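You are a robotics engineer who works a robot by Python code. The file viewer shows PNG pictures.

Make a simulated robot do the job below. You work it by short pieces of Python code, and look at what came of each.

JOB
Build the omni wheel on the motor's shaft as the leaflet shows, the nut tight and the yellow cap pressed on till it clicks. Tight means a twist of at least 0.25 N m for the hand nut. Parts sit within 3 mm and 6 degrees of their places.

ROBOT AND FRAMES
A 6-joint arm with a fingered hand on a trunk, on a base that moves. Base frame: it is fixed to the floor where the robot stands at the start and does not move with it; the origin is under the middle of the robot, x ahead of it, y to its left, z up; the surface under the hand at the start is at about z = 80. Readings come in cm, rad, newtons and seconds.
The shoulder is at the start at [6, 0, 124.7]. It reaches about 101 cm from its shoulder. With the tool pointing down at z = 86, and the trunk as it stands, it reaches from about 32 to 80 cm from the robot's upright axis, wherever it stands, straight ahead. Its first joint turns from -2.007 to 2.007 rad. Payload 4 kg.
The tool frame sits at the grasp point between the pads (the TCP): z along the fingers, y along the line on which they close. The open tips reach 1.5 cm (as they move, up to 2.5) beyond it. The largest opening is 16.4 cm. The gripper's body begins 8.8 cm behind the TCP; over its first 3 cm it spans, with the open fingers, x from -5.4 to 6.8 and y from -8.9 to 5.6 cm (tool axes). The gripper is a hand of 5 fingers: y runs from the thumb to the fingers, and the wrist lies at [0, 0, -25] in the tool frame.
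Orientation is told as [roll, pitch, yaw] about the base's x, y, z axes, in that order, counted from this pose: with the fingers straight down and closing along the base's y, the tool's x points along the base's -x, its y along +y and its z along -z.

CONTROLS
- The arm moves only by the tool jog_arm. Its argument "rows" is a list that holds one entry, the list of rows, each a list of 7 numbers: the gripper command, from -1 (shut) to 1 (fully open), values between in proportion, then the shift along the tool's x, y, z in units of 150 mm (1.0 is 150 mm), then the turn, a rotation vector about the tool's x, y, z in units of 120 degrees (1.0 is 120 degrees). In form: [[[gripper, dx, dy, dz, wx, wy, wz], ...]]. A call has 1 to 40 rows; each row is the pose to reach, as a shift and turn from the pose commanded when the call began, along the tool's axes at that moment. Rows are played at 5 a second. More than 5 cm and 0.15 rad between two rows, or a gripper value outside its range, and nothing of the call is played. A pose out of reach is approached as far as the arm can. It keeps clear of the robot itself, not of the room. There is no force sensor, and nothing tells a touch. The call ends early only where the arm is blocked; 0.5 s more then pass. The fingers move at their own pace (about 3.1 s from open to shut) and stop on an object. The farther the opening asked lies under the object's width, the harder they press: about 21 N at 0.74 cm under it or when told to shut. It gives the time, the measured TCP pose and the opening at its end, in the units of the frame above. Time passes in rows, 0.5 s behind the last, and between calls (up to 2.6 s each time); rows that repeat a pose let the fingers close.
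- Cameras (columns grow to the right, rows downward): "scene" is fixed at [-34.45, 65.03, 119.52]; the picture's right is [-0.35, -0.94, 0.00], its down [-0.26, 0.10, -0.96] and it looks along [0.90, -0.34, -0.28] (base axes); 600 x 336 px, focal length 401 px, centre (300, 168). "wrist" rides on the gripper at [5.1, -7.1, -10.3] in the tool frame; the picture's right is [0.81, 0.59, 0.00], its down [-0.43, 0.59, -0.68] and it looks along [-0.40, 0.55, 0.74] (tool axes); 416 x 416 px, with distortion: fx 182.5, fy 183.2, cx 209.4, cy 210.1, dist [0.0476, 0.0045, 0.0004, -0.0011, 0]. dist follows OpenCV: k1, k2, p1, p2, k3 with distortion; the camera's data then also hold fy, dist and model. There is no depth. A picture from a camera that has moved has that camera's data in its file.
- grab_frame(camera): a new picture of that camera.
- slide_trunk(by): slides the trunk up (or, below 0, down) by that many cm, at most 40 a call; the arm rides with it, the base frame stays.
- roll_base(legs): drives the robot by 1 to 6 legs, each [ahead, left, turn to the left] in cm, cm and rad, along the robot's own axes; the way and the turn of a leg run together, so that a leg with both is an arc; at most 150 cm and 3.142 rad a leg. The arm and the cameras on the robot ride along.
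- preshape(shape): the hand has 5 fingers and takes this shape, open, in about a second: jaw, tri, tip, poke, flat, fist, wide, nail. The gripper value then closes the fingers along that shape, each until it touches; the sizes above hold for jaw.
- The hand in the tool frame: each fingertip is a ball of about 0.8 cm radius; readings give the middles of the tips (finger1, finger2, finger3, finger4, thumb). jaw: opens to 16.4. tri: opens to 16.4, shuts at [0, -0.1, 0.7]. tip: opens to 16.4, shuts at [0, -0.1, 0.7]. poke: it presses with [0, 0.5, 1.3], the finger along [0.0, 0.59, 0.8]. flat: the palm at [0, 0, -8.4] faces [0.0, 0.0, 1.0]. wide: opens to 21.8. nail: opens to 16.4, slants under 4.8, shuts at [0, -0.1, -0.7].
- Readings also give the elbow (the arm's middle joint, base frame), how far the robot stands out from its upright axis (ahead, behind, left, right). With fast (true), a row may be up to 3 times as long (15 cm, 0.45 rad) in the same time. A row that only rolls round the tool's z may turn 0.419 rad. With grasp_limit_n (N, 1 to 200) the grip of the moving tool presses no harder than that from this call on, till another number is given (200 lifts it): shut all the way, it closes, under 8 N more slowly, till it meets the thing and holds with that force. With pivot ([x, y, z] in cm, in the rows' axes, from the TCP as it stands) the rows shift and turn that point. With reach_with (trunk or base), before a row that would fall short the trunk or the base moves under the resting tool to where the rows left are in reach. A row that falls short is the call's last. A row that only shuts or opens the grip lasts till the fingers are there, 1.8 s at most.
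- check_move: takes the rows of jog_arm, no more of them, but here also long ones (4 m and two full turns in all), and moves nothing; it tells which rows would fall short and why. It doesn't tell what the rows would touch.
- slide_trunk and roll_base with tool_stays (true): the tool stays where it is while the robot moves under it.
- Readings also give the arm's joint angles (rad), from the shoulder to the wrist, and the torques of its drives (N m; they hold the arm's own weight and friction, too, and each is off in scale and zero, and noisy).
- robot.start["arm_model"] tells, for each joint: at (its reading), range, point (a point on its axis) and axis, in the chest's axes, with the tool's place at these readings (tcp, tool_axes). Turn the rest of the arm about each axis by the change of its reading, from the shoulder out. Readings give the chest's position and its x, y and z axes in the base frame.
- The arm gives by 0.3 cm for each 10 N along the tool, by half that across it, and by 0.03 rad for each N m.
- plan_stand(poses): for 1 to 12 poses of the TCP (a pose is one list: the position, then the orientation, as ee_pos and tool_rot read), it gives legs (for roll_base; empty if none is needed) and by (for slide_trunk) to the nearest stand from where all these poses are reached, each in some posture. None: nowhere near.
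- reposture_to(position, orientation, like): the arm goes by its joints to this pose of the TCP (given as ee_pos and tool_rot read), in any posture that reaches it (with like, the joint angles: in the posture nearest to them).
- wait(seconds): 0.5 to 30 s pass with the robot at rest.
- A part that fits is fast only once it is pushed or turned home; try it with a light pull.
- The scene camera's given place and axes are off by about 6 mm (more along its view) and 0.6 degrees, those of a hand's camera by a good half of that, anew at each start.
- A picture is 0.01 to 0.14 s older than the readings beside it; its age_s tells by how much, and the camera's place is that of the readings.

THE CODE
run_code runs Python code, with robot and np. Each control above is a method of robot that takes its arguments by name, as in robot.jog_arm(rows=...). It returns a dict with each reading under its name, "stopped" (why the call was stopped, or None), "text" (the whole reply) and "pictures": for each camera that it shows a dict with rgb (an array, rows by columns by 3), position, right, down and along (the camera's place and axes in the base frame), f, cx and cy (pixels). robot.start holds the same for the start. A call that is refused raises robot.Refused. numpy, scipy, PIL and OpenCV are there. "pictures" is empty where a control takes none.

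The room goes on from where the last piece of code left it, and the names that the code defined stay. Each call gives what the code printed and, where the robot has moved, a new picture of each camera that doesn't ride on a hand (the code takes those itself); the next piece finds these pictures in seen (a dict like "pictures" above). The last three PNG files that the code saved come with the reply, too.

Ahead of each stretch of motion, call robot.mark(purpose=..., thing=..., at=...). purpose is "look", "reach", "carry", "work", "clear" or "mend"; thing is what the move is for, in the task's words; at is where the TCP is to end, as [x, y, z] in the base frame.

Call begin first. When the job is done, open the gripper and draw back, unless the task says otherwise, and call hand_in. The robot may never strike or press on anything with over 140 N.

Request:
begin()

```text
The code runs in /workdir/runs/start0.
time_s: 0.0
ee_pos: [47.08, 6.52, 114.28]
tool_rot: [-0.002, 0.001, 0.001]
finger_gap: 16.37
shape: jaw
fingertips: [[8.45, -2.76, 0.72], [5.27, 7.26, 0.72], [-5.3, 7.37, 0.68], [-8.41, -2.86, 0.78], [-0.05, -9.03, 0.75]]
joint angles: [-0.154, 0.066, 0.0, 2.124, 0.0, 0.951, -1.415]
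joint torques: [0.27, -11.69, 0.11, -10.53, -0.12, 0.1, -0.03]
elbow: [12.36, 0.96, 159.57]
trunk travel left (down, up): [-77.5, 21.5]
robot x, y, heading: [-0.3, 0.03, 0.002]
stands out: [56.7, 30.8, 30.8, 30.8]
chest position: [0.23, 0.18, 124.74]
chest axes: [[1.0, 0.0, -0.0009], [0.0, 1.0, -0.001], [0.0009, 0.001, 1.0]]
at 0 s; pictures: scene
```

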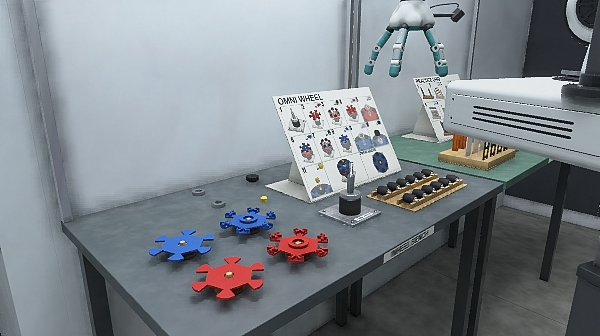

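```python
from PIL import Image
import cv2
print(robot.start.keys())
print(robot.start['arm_model'])
print(robot.start['text'])
s=robot.grab_frame(camera='scene')
w=robot.grab_frame(camera='wrist')
print(w.keys())
for k,v in w['pictures']['wrist'].items():
    if k!='rgb': print(k,v)
for k,v in s['pictures']['scene'].items():
    if k!='rgb': print(k,v)
def up(im,name,sc=3,box=None):
    if box is not None: im=im[box[1]:box[3],box[0]:box[2]]
    Image.fromarray(cv2.resize(np.ascontiguousarray(im).astype(np.uint8),None,fx=sc,fy=sc,interpolation=cv2.INTER_CUBIC)).save(name)
up(w['pictures']['wrist']['rgb'],'w.png',2.5)
up(s['pictures']['scene']['rgb'],'s.png',4,(130,80,480,320))
up(s['pictures']['scene']['rgb'],'s2.png',8,(260,80,410,210))
```

```text
dict_keys(['stopped', 'text', 'time_s', 'ee_pos', 'tool_rot', 'finger_gap', 'shape', 'fingertips', 'joint angles', 'joint torques', 'elbow', 'trunk travel left (down, up)', 'robot x, y, heading', 'stands out', 'chest position', 'chest axes', 'pictures', 'arm_model'])
{'at': [-0.15446, 0.06685, 0.0, 2.12389, -0.00017, 0.95103, -1.41633], 'range': [[-1.95477, 1.95477], [-0.31416, 2.70526], [0.0, 0.0], [0.03491, 2.56563], [-2.86234, 2.86234], [-1.41372, 1.41372], [-3.00197, 3.00197]], 'point': [[5.9, -0.12, -9.96], [5.89, -0.13, 0.04], [6.58, -0.03, 10.6], [12.03, 0.79, 34.98], [24.67, 2.76, 30.65], [46.79, 6.22, 14.7], [46.8, 6.23, 7.7]], 'axis': [[0.0009, 0.001, -1.0], [-0.1538, 0.9881, 0.0009], [0.0, 0.0, 0.0], [-0.1538, 0.9881, 0.0009], [0.8047, 0.1258, -0.5802], [-0.1539, 0.9881, 0.0008], [0.0008, 0.0009, -1.0]], 'slides': [False, False, False, False, False, False, False], 'tcp': [46.81, 6.24, -10.3], 'tool_axes': [[-1.0, 0.0, -0.0008], [0.0, 1.0, 0.0009], [0.0008, 0.0009, -1.0]]}
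time_s: 0.0
ee_pos: [47.08, 6.52, 114.28]
tool_rot: [-0.002, 0.001, 0.001]
finger_gap: 16.37
shape: jaw
fingertips: [[8.45, -2.76, 0.72], [5.27, 7.26, 0.72], [-5.3, 7.37, 0.68], [-8.41, -2.86, 0.78], [-0.05, -9.03, 0.75]]
joint angles: [-0.154, 0.066, 0.0, 2.124, 0.0, 0.951, -1.415]
joint torques: [0.27, -11.69, 0.11, -10.53, -0.12, 0.1, -0.03]
elbow: [12.36, 0.96, 159.57]
trunk travel left (down, up): [-77.5, 21.5]
robot x, y, heading: [-0.3, 0.03, 0.002]
stands out: [56.7, 30.8, 30.8, 30.8]
chest position: [0.23, 0.18, 124.74]
chest axes: [[1.0, 0.0, -0.0009], [0.0, 1.0, -0.001], [0.0009, 0.001, 1.0]]
dict_keys(['stopped', 'text', 'taken', 'pictures'])
position [ 41.94  -0.58 124.59]
right [-8.087e-01  5.883e-01  6.000e-04]
down [0.4339 0.5958 0.6759]
along [ 0.3973  0.5469 -0.737 ]
f 182.5
cx 209.4
cy 210.1
fy 183.2
dist [ 0.0476  0.0045  0.0004 -0.0011  0.    ]
model radial
age_s 0.03
position [-34.45  65.03 119.52]
right [-0.3529 -0.9357  0.    ]
down [-0.2619  0.0988 -0.96  ]
along [ 0.8982 -0.3388 -0.2799]
f 401.1
cx 300.0
cy 168.0
age_s 0.017
at 0 s; pictures: w.png, s.png, s2.png
```

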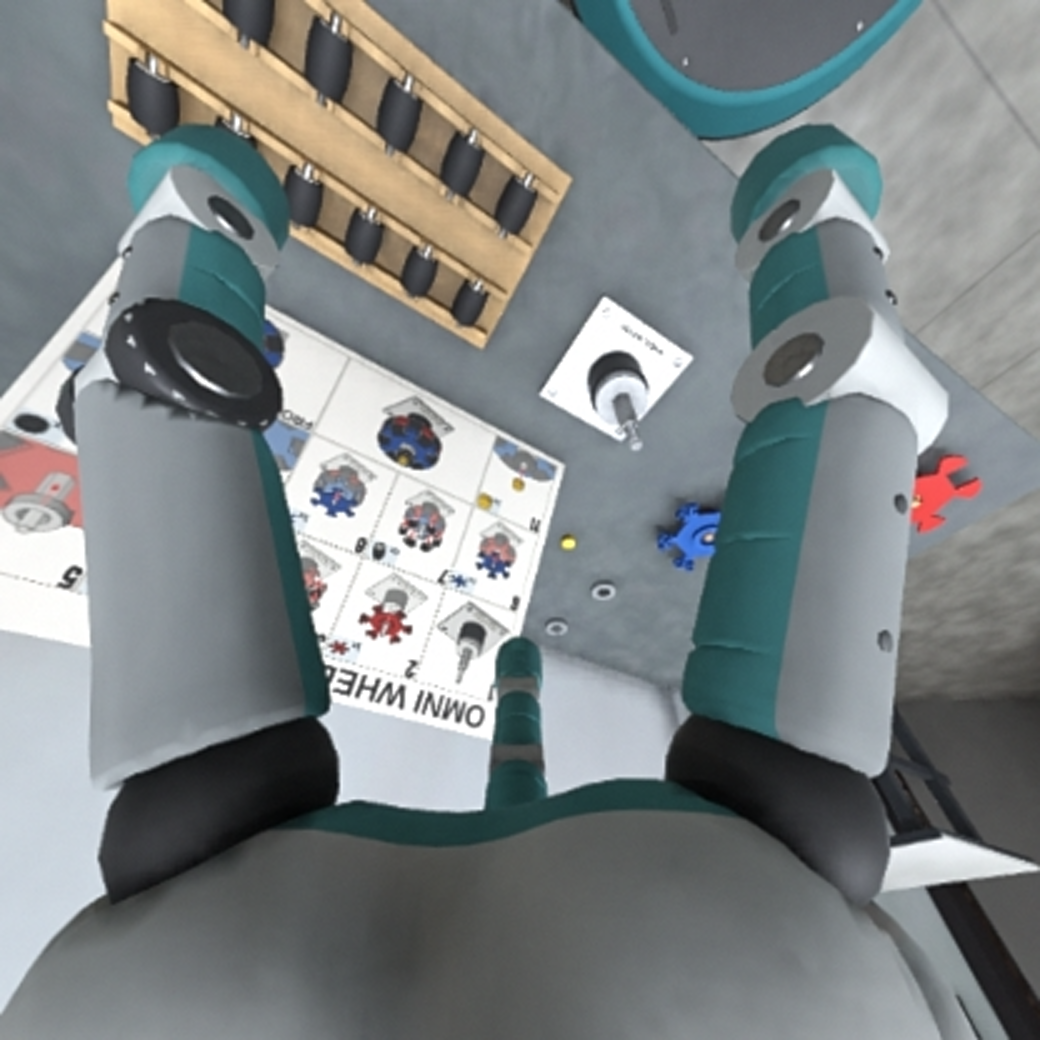

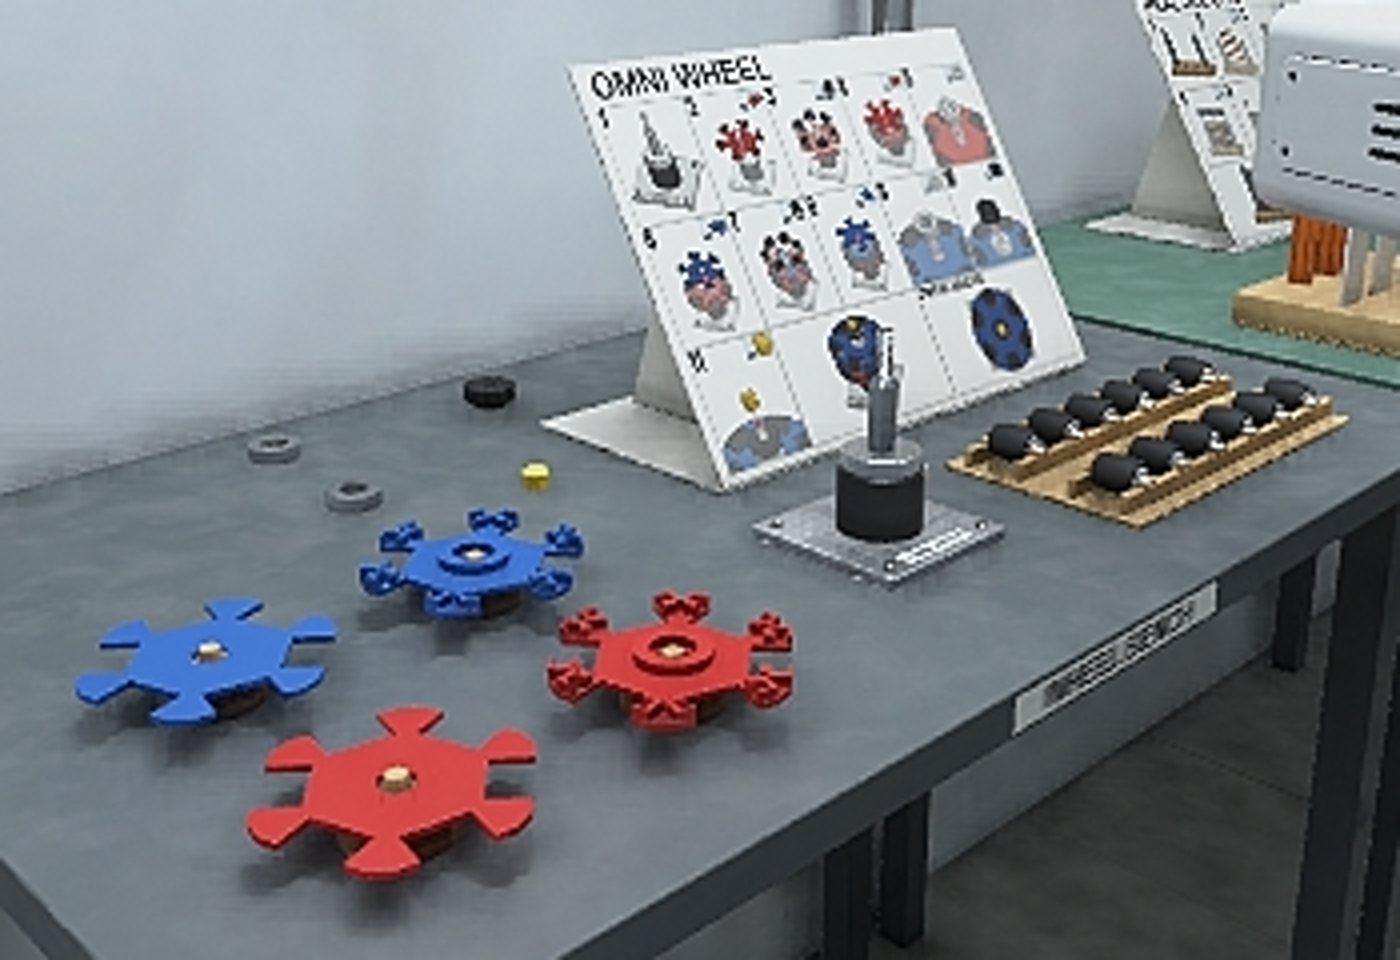

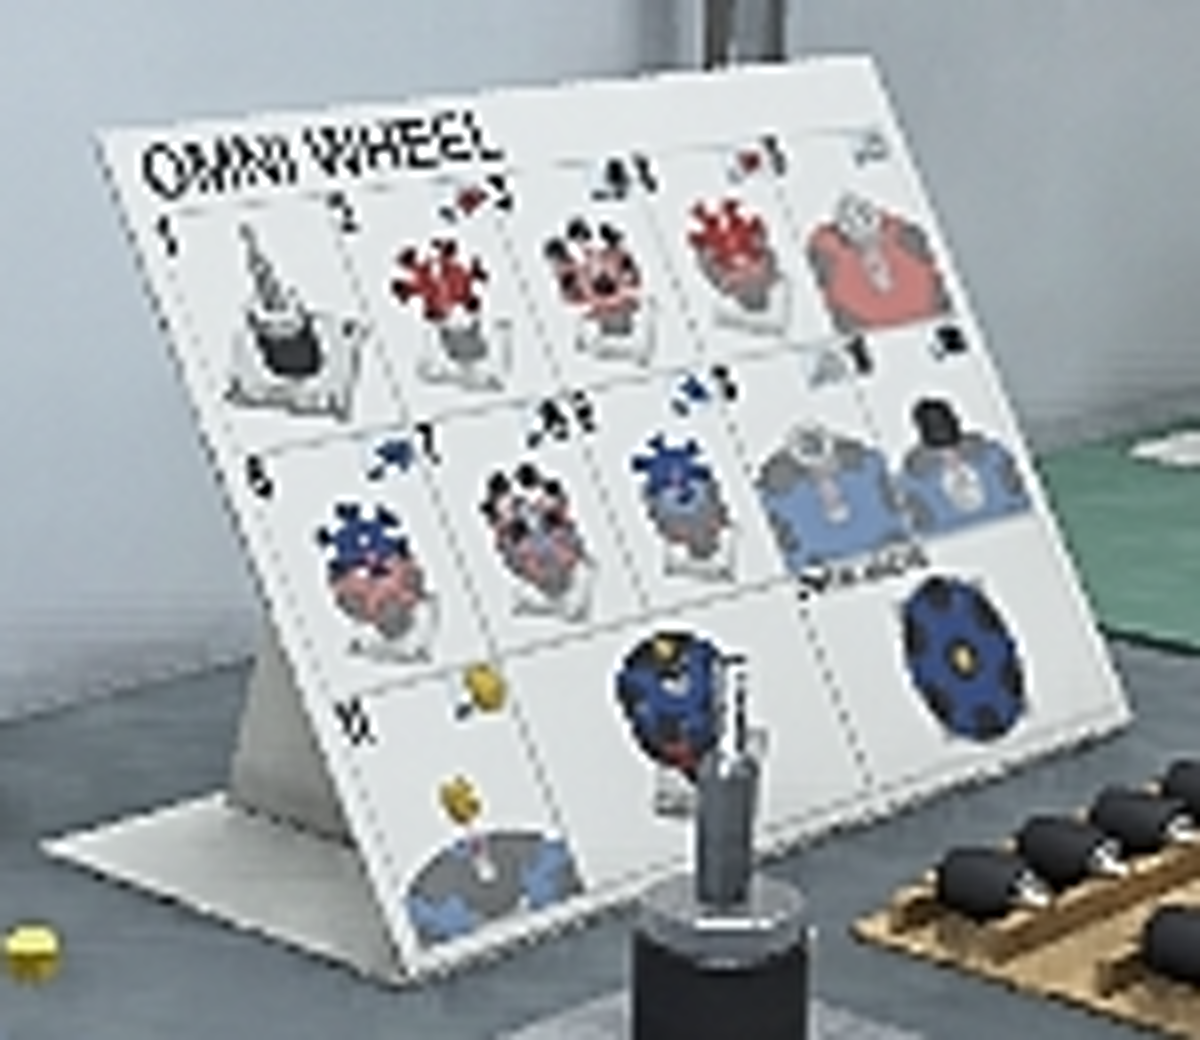

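```python
from scipy.spatial.transform import Rotation as Rot
np.set_printoptions(precision=3,suppress=True,linewidth=150)
def cam(p):
    return dict(pos=np.array(p['position'],float),R=np.array([p['right'],p['down'],p['along']],float),fx=p['f'],fy=p.get('fy',p['f']),cx=p['cx'],cy=p['cy'],dist=np.array(p.get('dist',[0,0,0,0,0]),float),rgb=np.array(p['rgb']).astype(np.uint8))
def proj(c,P):
    P=np.asarray(P,float); sh=P.shape[:-1]
    X=(P.reshape(-1,3)-c['pos'])@c['R'].T
    z=np.maximum(X[:,2],1e-3)
    x=X[:,0]/z;y=X[:,1]/z
    k1,k2,p1,p2,k3=c['dist']; r2=x*x+y*y
    d=1+k1*r2+k2*r2**2+k3*r2**3
    xd=x*d+2*p1*x*y+p2*(r2+2*x*x); yd=y*d+p1*(r2+2*y*y)+2*p2*x*y
    return np.stack([c['fx']*xd+c['cx'],c['fy']*yd+c['cy']],-1).reshape(sh+(2,))
def ray(c,u,v):
    K=np.array([[c['fx'],0,c['cx']],[0,c['fy'],c['cy']],[0,0,1]])
    x,y=cv2.undistortPointsIter(np.array([[[u,v]]],float),K,c['dist'],None,None,(3,50,1e-9))[0,0] if hasattr(cv2,'undistortPointsIter') else cv2.undistortPoints(np.array([[[u,v]]],float),K,c['dist'])[0,0]
    d=np.array([x,y,1])@c['R']; return d/np.linalg.norm(d)
def hit(c,u,v,z):
    d=ray(c,u,v); return c['pos']+d*(z-c['pos'][2])/d[2]
def tri(obs):
    A=np.zeros((3,3));b=np.zeros(3)
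    for c,u,v in obs:
        d=ray(c,u,v);M=np.eye(3)-np.outer(d,d);A+=M;b+=M@c['pos']
    P=np.linalg.solve(A,b)
    return P,[proj(c,P)-[u,v] for c,u,v in obs]
def warp(c,O,ex,ey,wd,ht,s):
    # picture of plane: O top-left, ex right, ey down, cm sizes, s px/cm
    a,b=np.meshgrid((np.arange(int(wd*s))+.5)/s,(np.arange(int(ht*s))+.5)/s)
    P=np.array(O)+a[...,None]*np.array(ex)+b[...,None]*np.array(ey)
    uv=proj(c,P).astype(np.float32)
    return cv2.remap(c['rgb'],uv[...,0],uv[...,1],cv2.INTER_CUBIC)
def top(c,x0,x1,y0,y1,z,s,grid=5):
    # x up, y left
    im=warp(c,[x1,y1,z],[0,-1,0],[-1,0,0],y1-y0,x1-x0,s).copy()
    if grid:
        ov=im.copy()
        for x in np.arange(np.ceil(x0/grid)*grid,x1,grid):
            r=int((x1-x)*s); cv2.line(ov,(0,r),(im.shape[1],r),(255,255,0),1)
        for y in np.arange(np.ceil(y0/grid)*grid,y1,grid):
            r=int((y1-y)*s); cv2.line(ov,(r,0),(r,im.shape[0]),(255,255,0),1)
        im=cv2.addWeighted(ov,.3,im,.7,0)
        for x in np.arange(np.ceil(x0/grid)*grid,x1,grid):
            r=int((x1-x)*s); cv2.putText(im,'%g'%x,(2,r-2),0,.45,(0,255,0),1)
        for y in np.arange(np.ceil(y0/grid)*grid,y1,grid):
            r=int((y1-y)*s); cv2.putText(im,'%g'%y,(r+2,12),0,.45,(0,255,0),1)
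    return im
def save(im,n): Image.fromarray(im).save(n)
S0=cam(s['pictures']['scene']);W0=cam(w['pictures']['wrist'])
save(top(S0,10,100,-30,70,80,12),'a.png')
save(top(W0,10,100,-30,70,80,12),'b.png')
print(tri([(S0,130+536/4-.5,80+474/4-.5),(W0,569/2.5-.5,543/2.5-.5)]))
print(tri([(S0,130+886/4-.5,80+328/4-.5),(W0,636/2.5-.5,445/2.5-.5)]))
print(tri([(S0,130+353/4-.5,80+492/4-.5),(W0,603/2.5-.5,591/2.5-.5)]))
print(tri([(S0,130+273/4-.5,80+446/4-.5),(W0,556/2.5-.5,628/2.5-.5)]))
print(tri([(S0,130+718/4-.5,80+488/4-.5),(W0,565/2.5-.5,463/2.5-.5)]))
print(tri([(S0,130+568/4-.5,80+66/4-.5),(W0,494/2.5-.5,739/2.5-.5)]))
```

```text
(array([62.79 , 38.238, 81.34 ]), [array([1.871, 1.976]), array([-0.008,  2.184])])
(array([46.743, 20.921, 94.043]), [array([2.279, 1.584]), array([-0.251,  3.382])])
(array([64.245, 50.158, 81.046]), [array([1.941, 2.431]), array([0.065, 2.204])])
(array([75.198, 53.955, 81.008]), [array([1.699, 2.412]), array([0.057, 2.099])])
(array([56.508, 27.406, 81.08 ]), [array([2.84 , 2.199]), array([-0.103,  3.283])])
(array([ 70.144,  33.396, 107.048]), [array([1.384, 3.222]), array([0.011, 4.542])])
at 0 s; pictures: a.png, b.png
```

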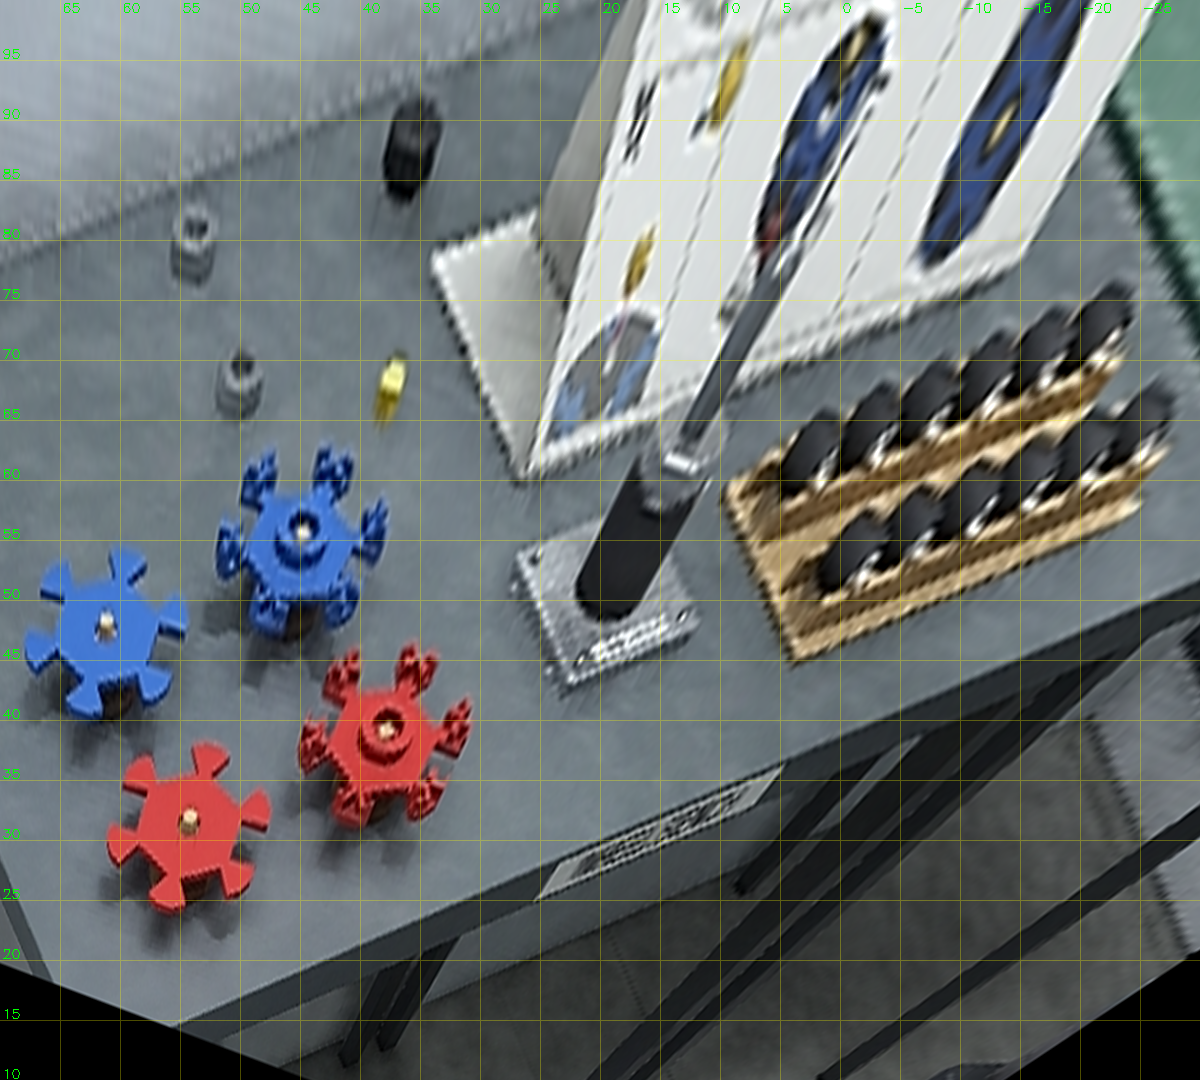

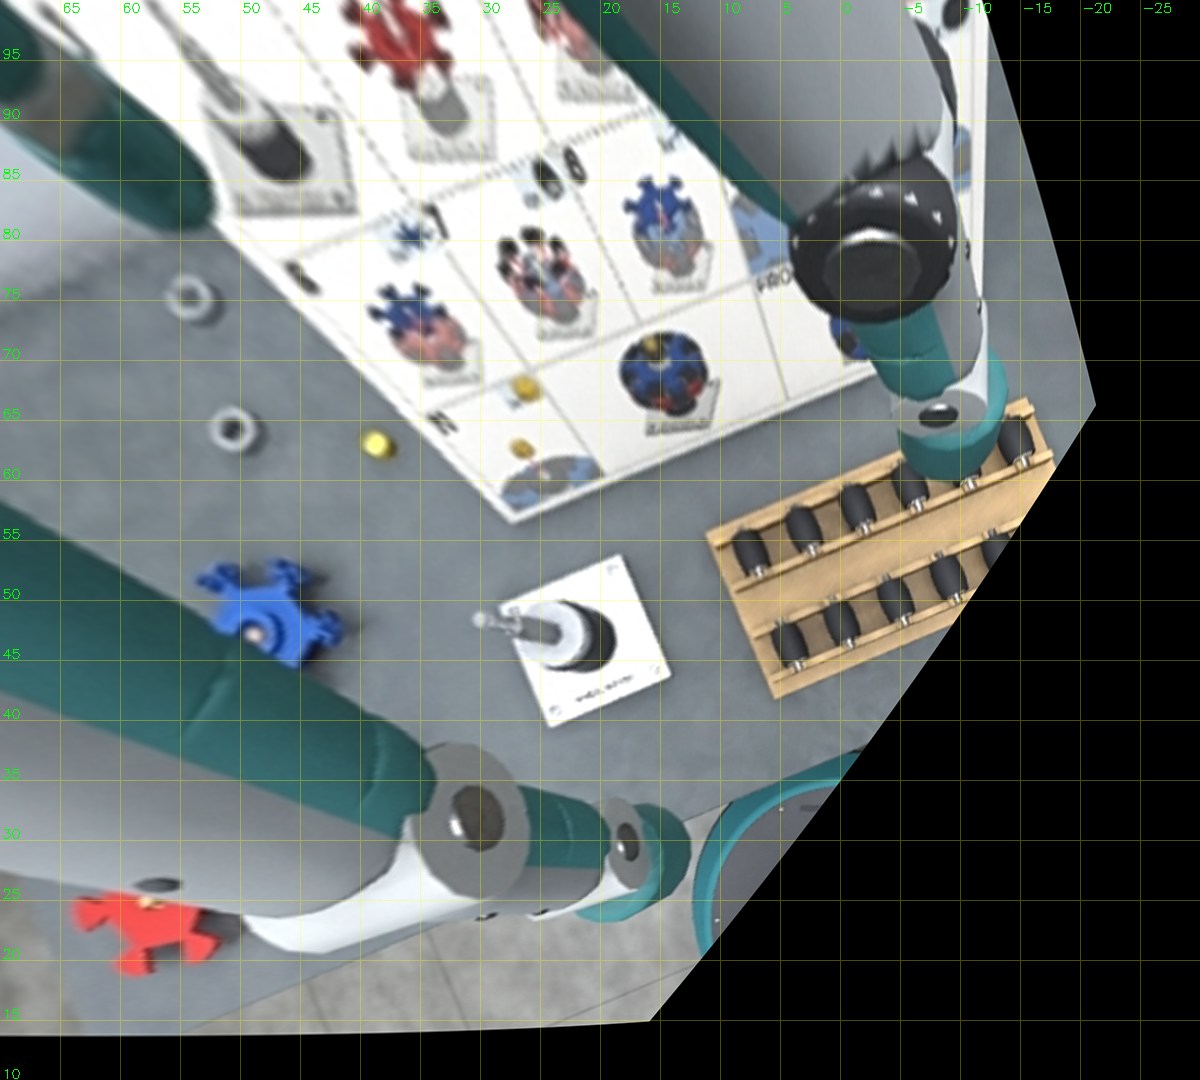

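```python
# average a few frames for less grain
def grab(camera='wrist',n=1):
    ps=[robot.grab_frame(camera=camera)['pictures'][camera] for i in range(n)]
    c=cam(ps[-1]); c['rgb']=np.clip(np.mean([np.array(p['rgb']).astype(float) for p in ps],0)+.5,0,255).astype(np.uint8)
    return c
W0=grab('wrist',4);S0=grab('scene',4)
BL=np.array([56.5,27.4,80.8]);TL=np.array([70.1,33.4,107]);ex=np.array([.407,-.913,0]);ey=(BL-TL)/np.linalg.norm(BL-TL)
print(ey,ey@ex)
save(warp(W0,TL-ex*2-ey*2,ex,ey,48,35,30),'a.png')
save(warp(S0,TL-ex*2-ey*2,ex,ey,48,35,30),'b.png')
up(S0['rgb'],'c.png',8,(140,195,340,310))
```

```text
[-0.451 -0.199 -0.87 ] -0.0018988761568426056
at 0 s; pictures: a.png, b.png, c.png
```

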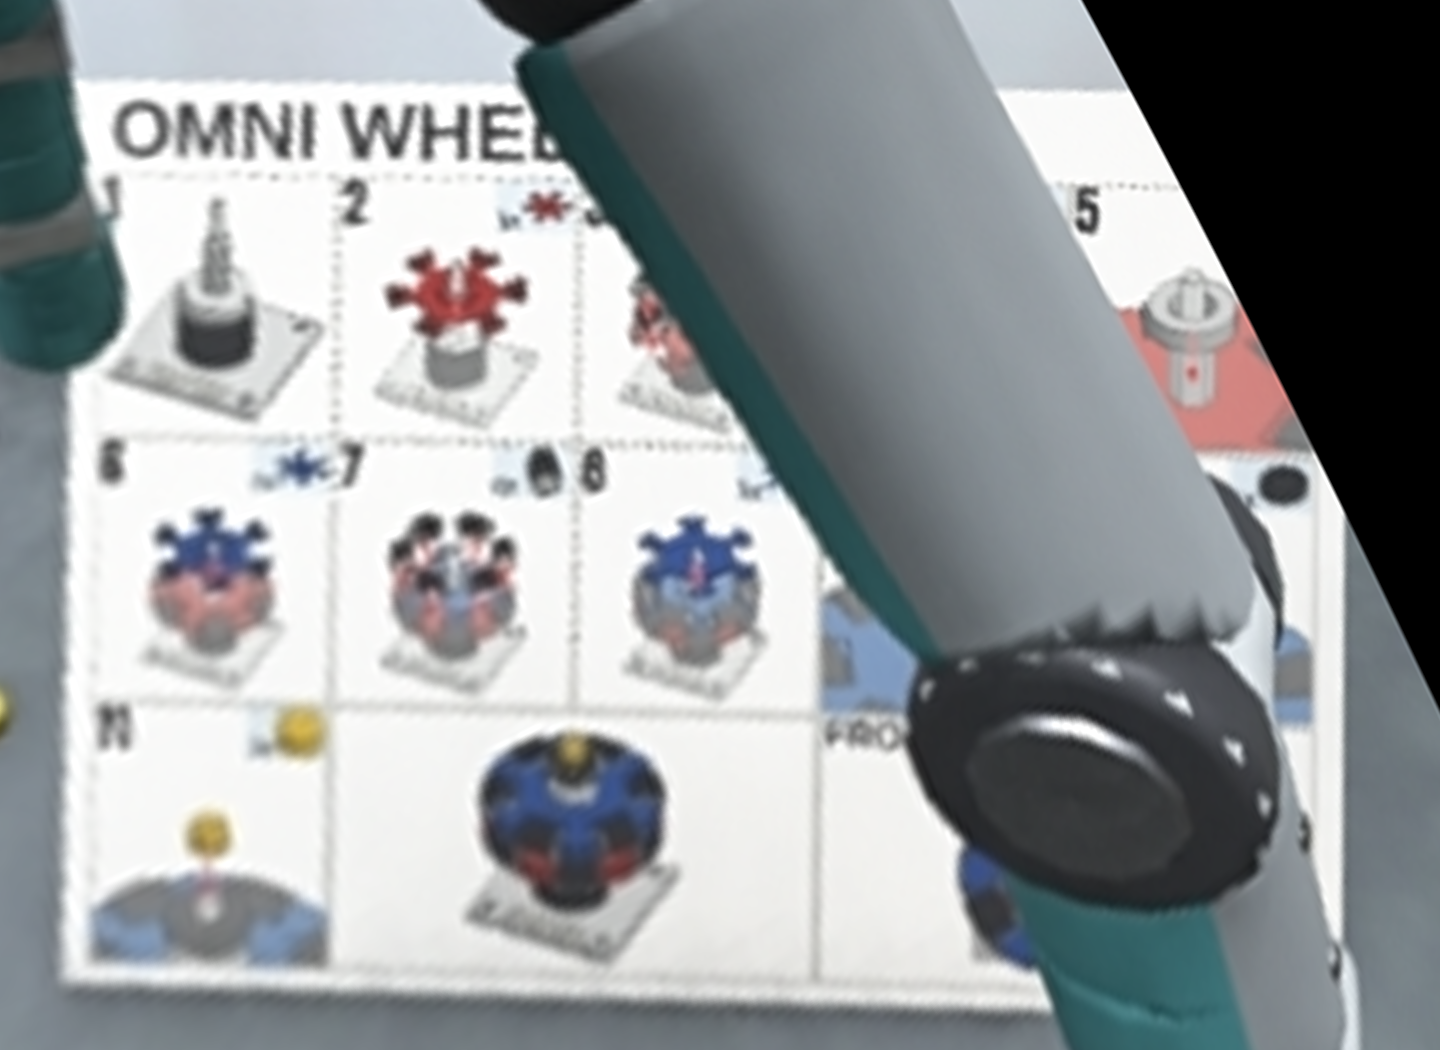

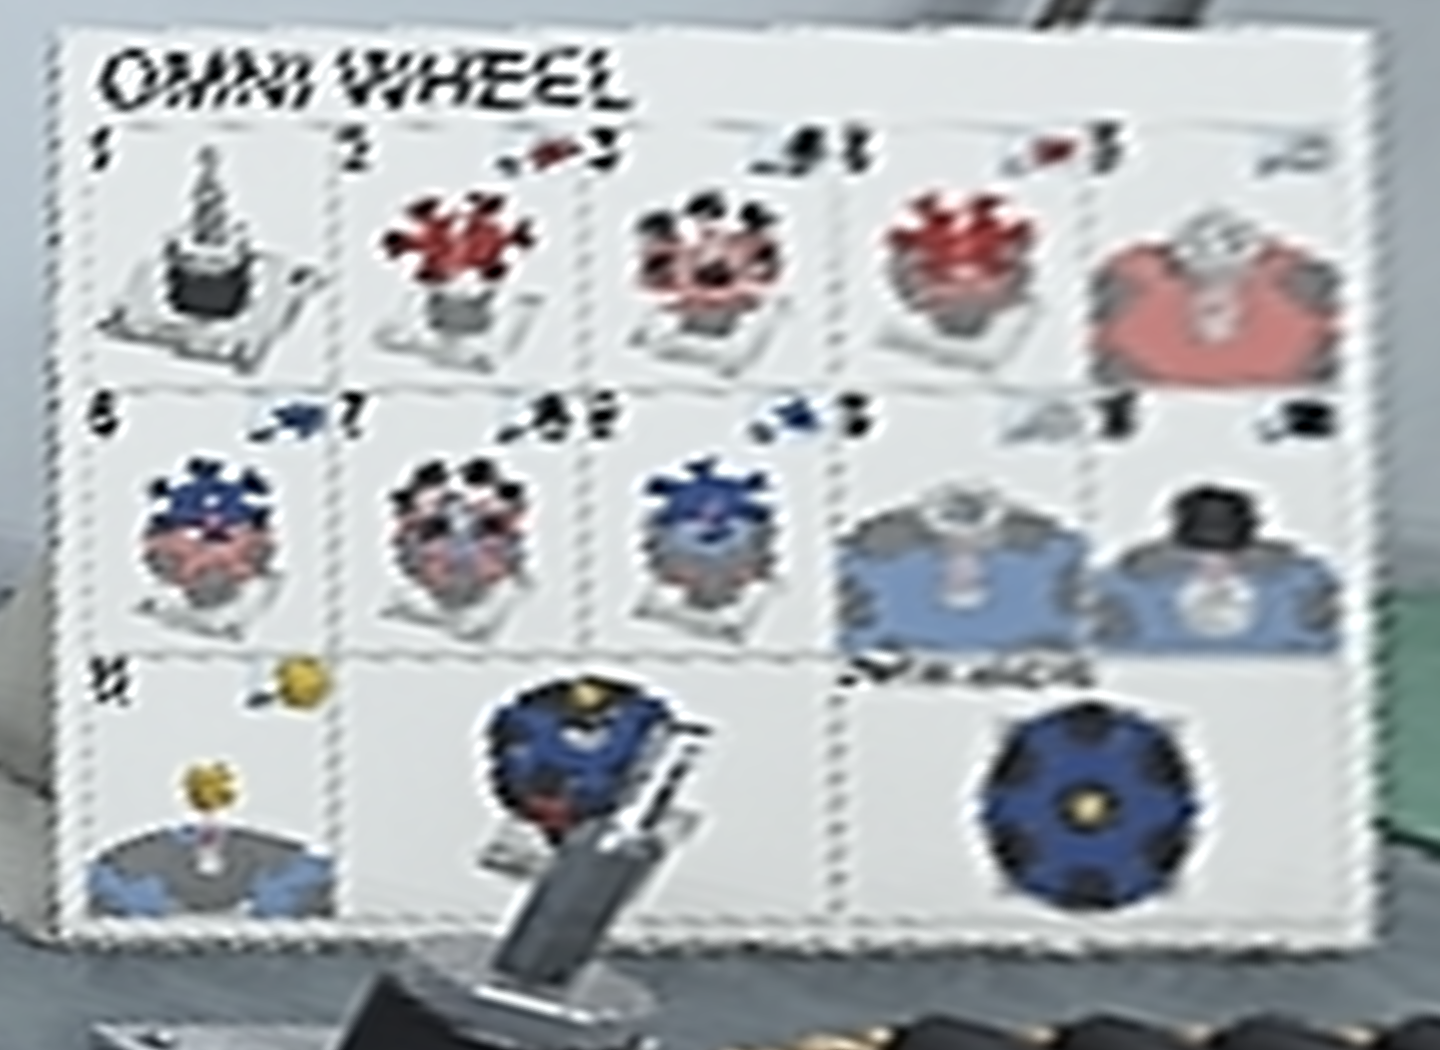

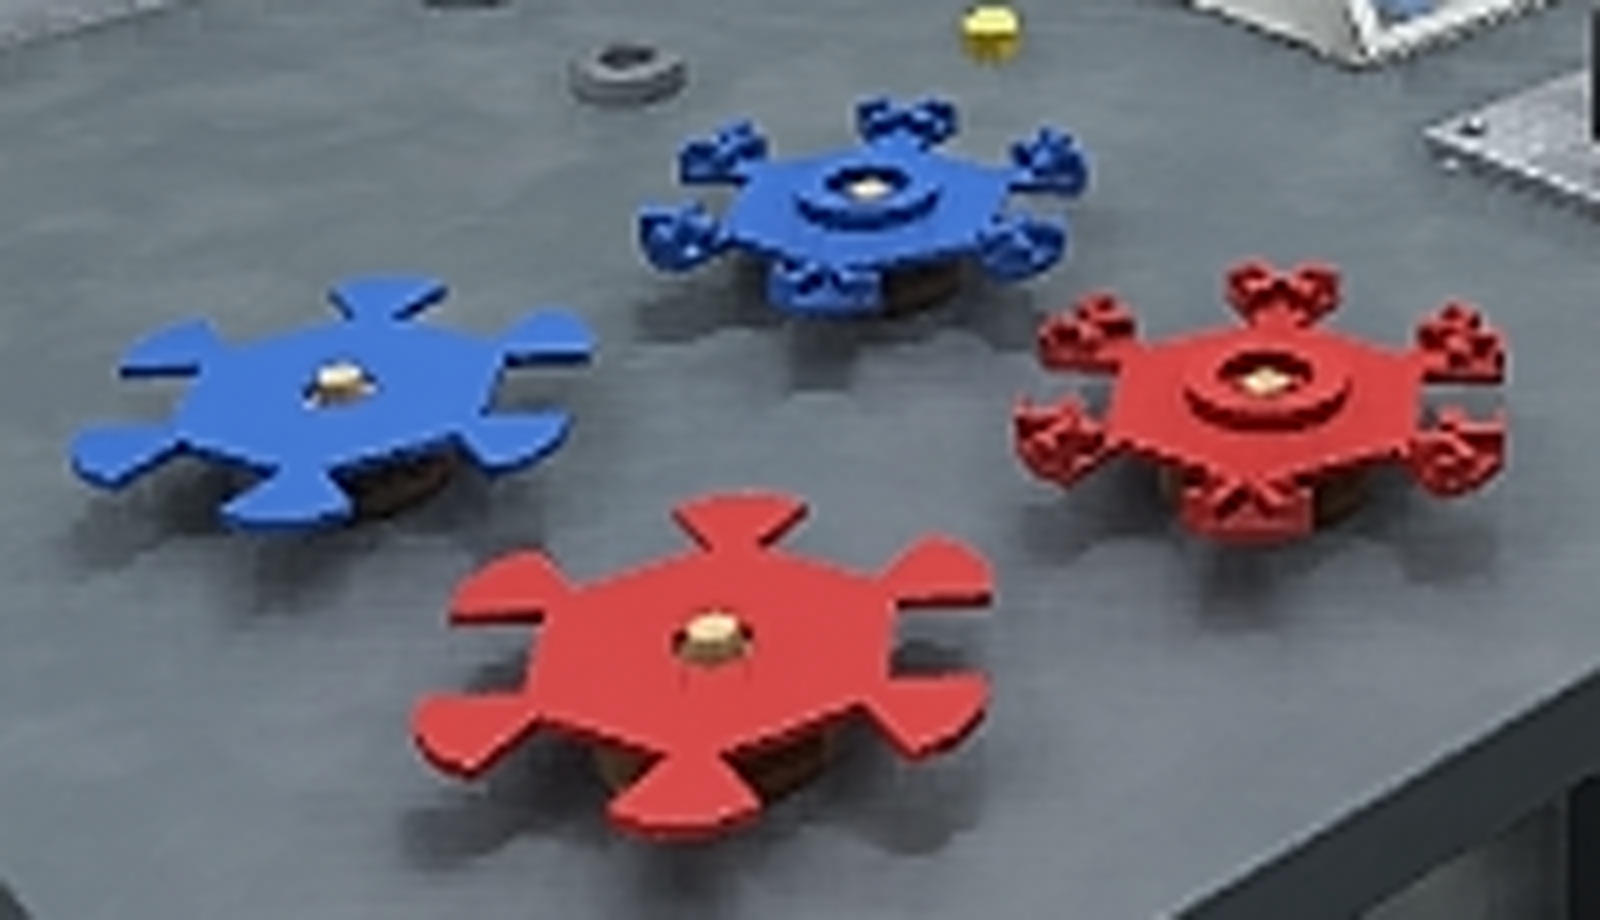

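```python
up(S0['rgb'],'a.png',4,(340,0,600,336))
up(W0['rgb'],'b.png',6,(200,0,416,140))
for uv in [(448,84),(470,80),(530,77),(600,108),(520,98)]:
    print(uv,hit(S0,*uv,114.8))
for z in (20,30,40):
  print(z,[hit(W0,u/2.5,v/2.5,z) for u,v in [(590,30),(690,135),(740,135),(850,80),(915,10)]])
print('nut',hit(S0,130+489/4-.5+1.9,80+392/4-.5+2.2,81.3))
for nm,(u,v) in dict(redcov=(715,640),bluecov=(338,385),redhub=(1265,392),bluehub=(868,197)).items():
    print(nm,hit(S0,140+u/8-.5+1.9,195+v/8-.5+2.2,83.3))
P=[[75.2,54,81,0,0,0],[80,38.5,81,0,0,0],[64,50,81,0,0,0],[46.7,21,88,0,0,0],[46.7,21,100,0,0,0],[34,40,84,0,0,0],[27,56,84,0,0,0],[63,-15,82,0,0,0],[45,4,82,0,0,0]]
print(robot.plan_stand(poses=P)['text'])
print(robot.plan_stand(poses=P[2:])['text'])
```

```text
(448, 84) [ 14.803  22.845 114.8  ]
(470, 80) [ 20.469  13.452 114.8  ]
(530, 77) [ 22.955  -3.207 114.8  ]
(600, 108) [-11.129  28.549 114.8  ]
(520, 98) [ -2.93   28.514 114.8  ]
20 [array([30.22 ,  0.731, 20.   ]), array([22.24 , 20.913, 20.   ]), array([15.512, 26.057, 20.   ]), array([ 0.025, 30.262, 20.   ]), array([-8.252, 28.285, 20.   ])]
30 [array([31.341,  0.605, 30.   ]), array([24.124, 18.858, 30.   ]), array([18.039, 23.51 , 30.   ]), array([ 4.032, 27.313, 30.   ]), array([-3.453, 25.525, 30.   ])]
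40 [array([32.461,  0.48 , 40.   ]), array([26.007, 16.803, 40.   ]), array([20.565, 20.963, 40.   ]), array([ 8.04 , 24.364, 40.   ]), array([ 1.346, 22.765, 40.   ])]
nut [81.157 36.754 81.3  ]
redcov [25.113 54.934 83.3  ]
bluecov [39.775 61.246 83.3  ]
redhub [31.471 40.263 83.3  ]
bluehub [46.202 46.473 83.3  ]
legs: [[7.5, 22.5, 0.0]]
by: 0.0
legs: [[7.5, 15.0, 0.0]]
by: -10.0
at 0 s; pictures: scene, a.png, b.png
```

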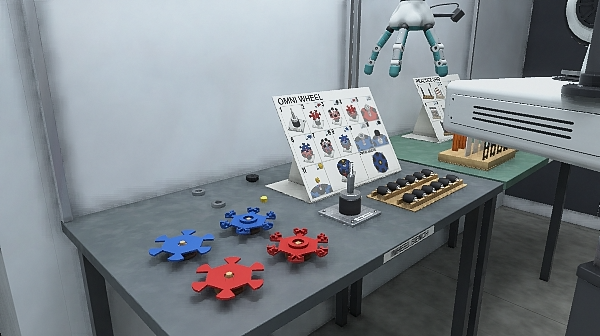

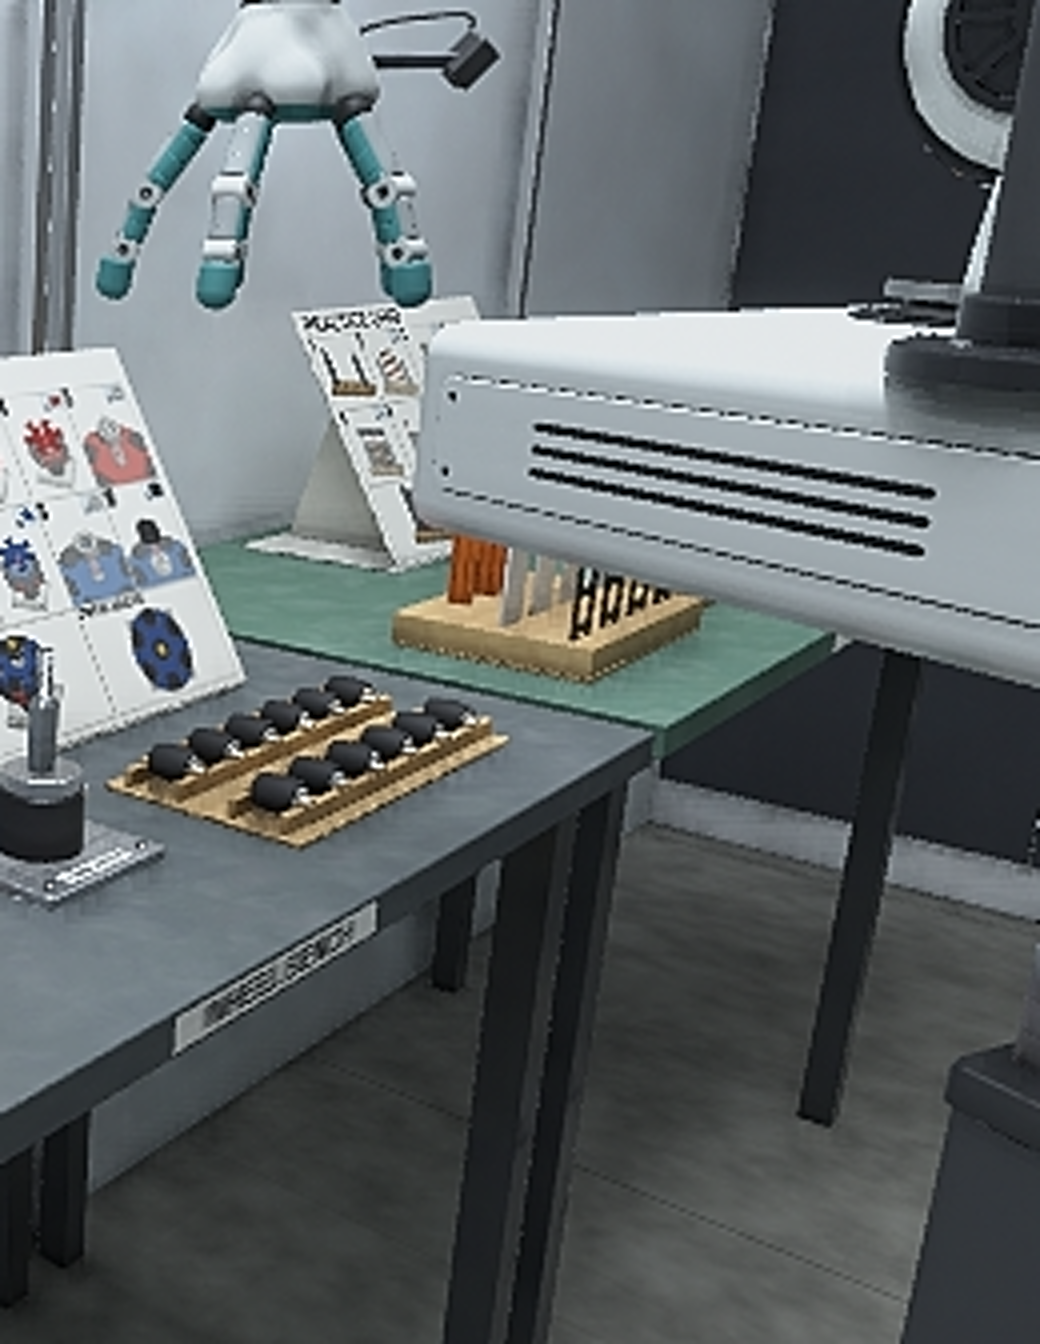

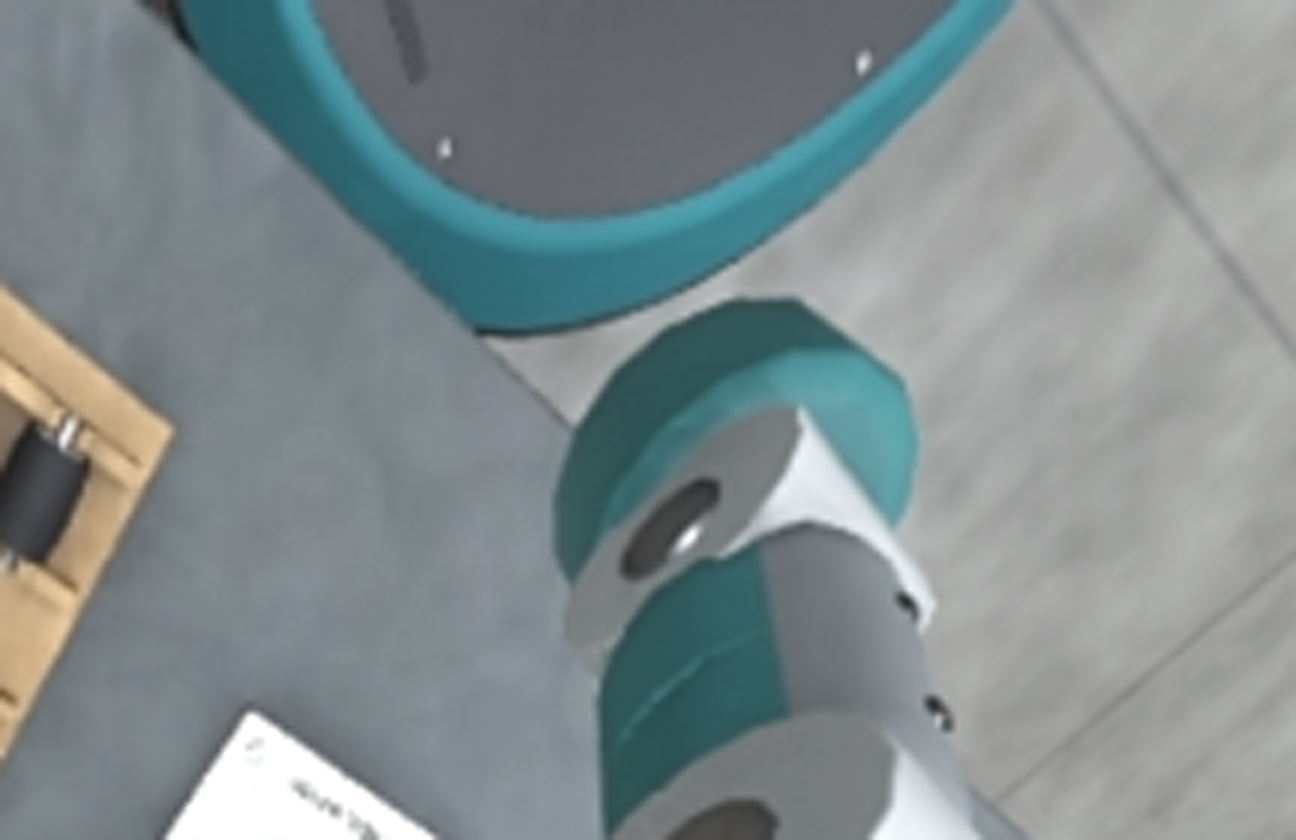

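```python
R0=np.diag([-1.,1,-1])
def Rof(rpy): return Rot.from_euler('xyz',rpy).as_matrix()@R0
def Ry(deg): return Rof([0,0,np.radians(deg)])
class St: pass
st=St(); st.p=np.array(robot.start['ee_pos'],float); st.R=Ry(0); st.yaw=0.; st.gap=16.4; st.r=robot.start; st.log=[]
def g_of(gap): return float(np.clip(gap/16.4*2-1,-1,1))
def brief(r):
    e=np.array(r['ee_pos'])-st.p
    dr=Rot.from_matrix(Rof(r['tool_rot'])@st.R.T).as_rotvec()
    print('t',r['time_s'],'stop',r['stopped'],'pos',r['ee_pos'],'err',e,'rot',r['tool_rot'],'drot',dr,'gap',r['finger_gap'],'q',r['joint angles'],'tq',r['joint torques'])
def rows_of(poses):
    rows=[]
    for p,R,gap in poses:
        rows.append([g_of(gap)]+list(st.R.T@(np.array(p)-st.p)/15)+list(Rot.from_matrix(st.R.T@R).as_rotvec()/np.radians(120)))
    return [[[float(x) for x in r] for r in rows]]
def play(poses,quiet=False,**kw):
    r=robot.jog_arm(rows=rows_of(poses),**kw)
    st.p=np.array(poses[-1][0],float); st.R=poses[-1][1]; st.gap=poses[-1][2]; st.r=r
    st.log.append((st.p.copy(),st.R.copy(),st.gap,{k:v for k,v in r.items() if k not in('pictures',)}))
    if not quiet: brief(r)
    if r['stopped'] or 'short' in r['text']: print(r['text'])
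    return r
def path(wps,v=4.0,w=0.135,rad=3.0,acc=1.6,vend=None):
    # wps: list of (x,y,z,yaw_deg,gap); rounded corners, eased ends
    K=np.array([list(st.p)+[st.yaw,st.gap]]+[list(a) for a in wps],float)
    def cost(d): return max(np.linalg.norm(d[:3]),abs(np.radians(d[3]))*v/w,1e-6)
    pts=[K[0]]
    for i in range(1,len(K)-1):
        a=K[i-1]-K[i];b=K[i+1]-K[i]
        rr=rad[i-1] if hasattr(rad,'__len__') else rad
        fa=min(.5,rr/max(np.linalg.norm(a[:3]),1e-6));fb=min(.5,rr/max(np.linalg.norm(b[:3]),1e-6))
        for t in np.linspace(0,1,12): pts.append(K[i]+(1-t)**2*a*fa+t**2*b*fb)
    pts.append(K[-1]); pts=np.array(pts)
    s=np.r_[0,np.cumsum([cost(d) for d in np.diff(pts,axis=0)])]; L=s[-1]
    n=1
    while True:
        k=np.arange(n); stp=np.minimum(np.minimum((k+.7)*acc,(n-k-.5)*(vend or acc)),v)
        if stp.sum()>=L: break
        n+=1
    ss=np.cumsum(stp)*L/stp.sum()
    Q=np.stack([np.interp(ss,s,pts[:,j]) for j in range(5)],1)
    return Q
def go(wps,hold=0,check=False,quiet=False,limit=None,**kw):
    Q=path(wps,**kw); Q=np.r_[Q,np.repeat(Q[-1:],hold,0)]
    poses=[(q[:3],Ry(q[3]),q[4]) for q in Q]
    if check:
        print(len(Q),robot.check_move(rows=rows_of(poses))['text']); return Q
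    r=play(poses,quiet=quiet,**({} if limit is None else dict(grasp_limit_n=limit))); st.yaw=Q[-1,3]; return r
V={}
def snap(name,n=3):
    c=grab('wrist',n); c['ee']=np.array(st.r['ee_pos']); c['rot']=np.array(st.r['tool_rot']); c['cp']=st.p.copy(); c['cR']=st.R.copy(); c['tips']=np.array(st.r['fingertips']); V[name]=c; return c
W0.update(ee=st.p.copy(),rot=np.array(robot.start['tool_rot']),cp=st.p.copy(),cR=st.R.copy(),tips=np.array(robot.start['fingertips'])); V['w0']=W0
go([(45,20,99,-25,16.4)],check=True)
robot.mark(purpose='reach',thing='red hub plate',at=[31.5,40.3,84])
r=robot.preshape(shape='tri'); print(r['text']); st.r=r
robot.mark(purpose='look',thing="motor's shaft and leaflet",at=[45,20,99])
r=go([(45,20,99,-25,16.4)])
c=snap('w1'); up(c['rgb'],'a.png',3)
```

```text
8 every row is in reach
fingertips at the last pose, as now bent (base frame): [[35.9, 20.9, 98.3], [43.1, 28.7, 98.3], [52.7, 24.2, 98.3], [51.4, 13.7, 98.3], [41.0, 11.7, 98.3]]
time_s: 0.9
ee_pos: [47.07, 6.47, 114.29]
tool_rot: [-0.002, 0.001, 0.001]
finger_gap: 16.37
shape: tri
fingertips: [[11.19, -3.65, -0.97], [5.27, 7.26, 0.72], [-5.3, 7.37, 0.68], [-11.17, -3.62, -0.98], [-0.05, -9.03, 0.75]]
joint angles: [-0.154, 0.066, 0.0, 2.124, -0.002, 0.953, -1.415]
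joint torques: [0.13, -11.79, 0.22, -10.6, -0.14, 0.07, -0.02]
elbow: [12.36, 0.96, 159.57]
trunk travel left (down, up): [-77.5, 21.5]
robot x, y, heading: [-0.3, 0.03, 0.002]
stands out: [59.5, 30.8, 30.8, 30.8]
chest position: [0.23, 0.18, 124.74]
chest axes: [[1.0, 0.0, -0.0009], [0.0, 1.0, -0.0011], [0.0009, 0.0011, 1.0]]
t 3.6 stop None pos [44.9, 19.9, 99.15] err [-0.1  -0.1   0.15] rot [0.002, 0.004, -0.431] drot [0.003 0.003 0.005] gap 16.37 q [-0.468, 0.41, 0.0, 2.138, 0.007, 0.595, -0.677] tq [0.49, -16.05, 0.1, -8.07, -0.04, 0.06, -0.07]
at 4 s; pictures: scene, a.png
```

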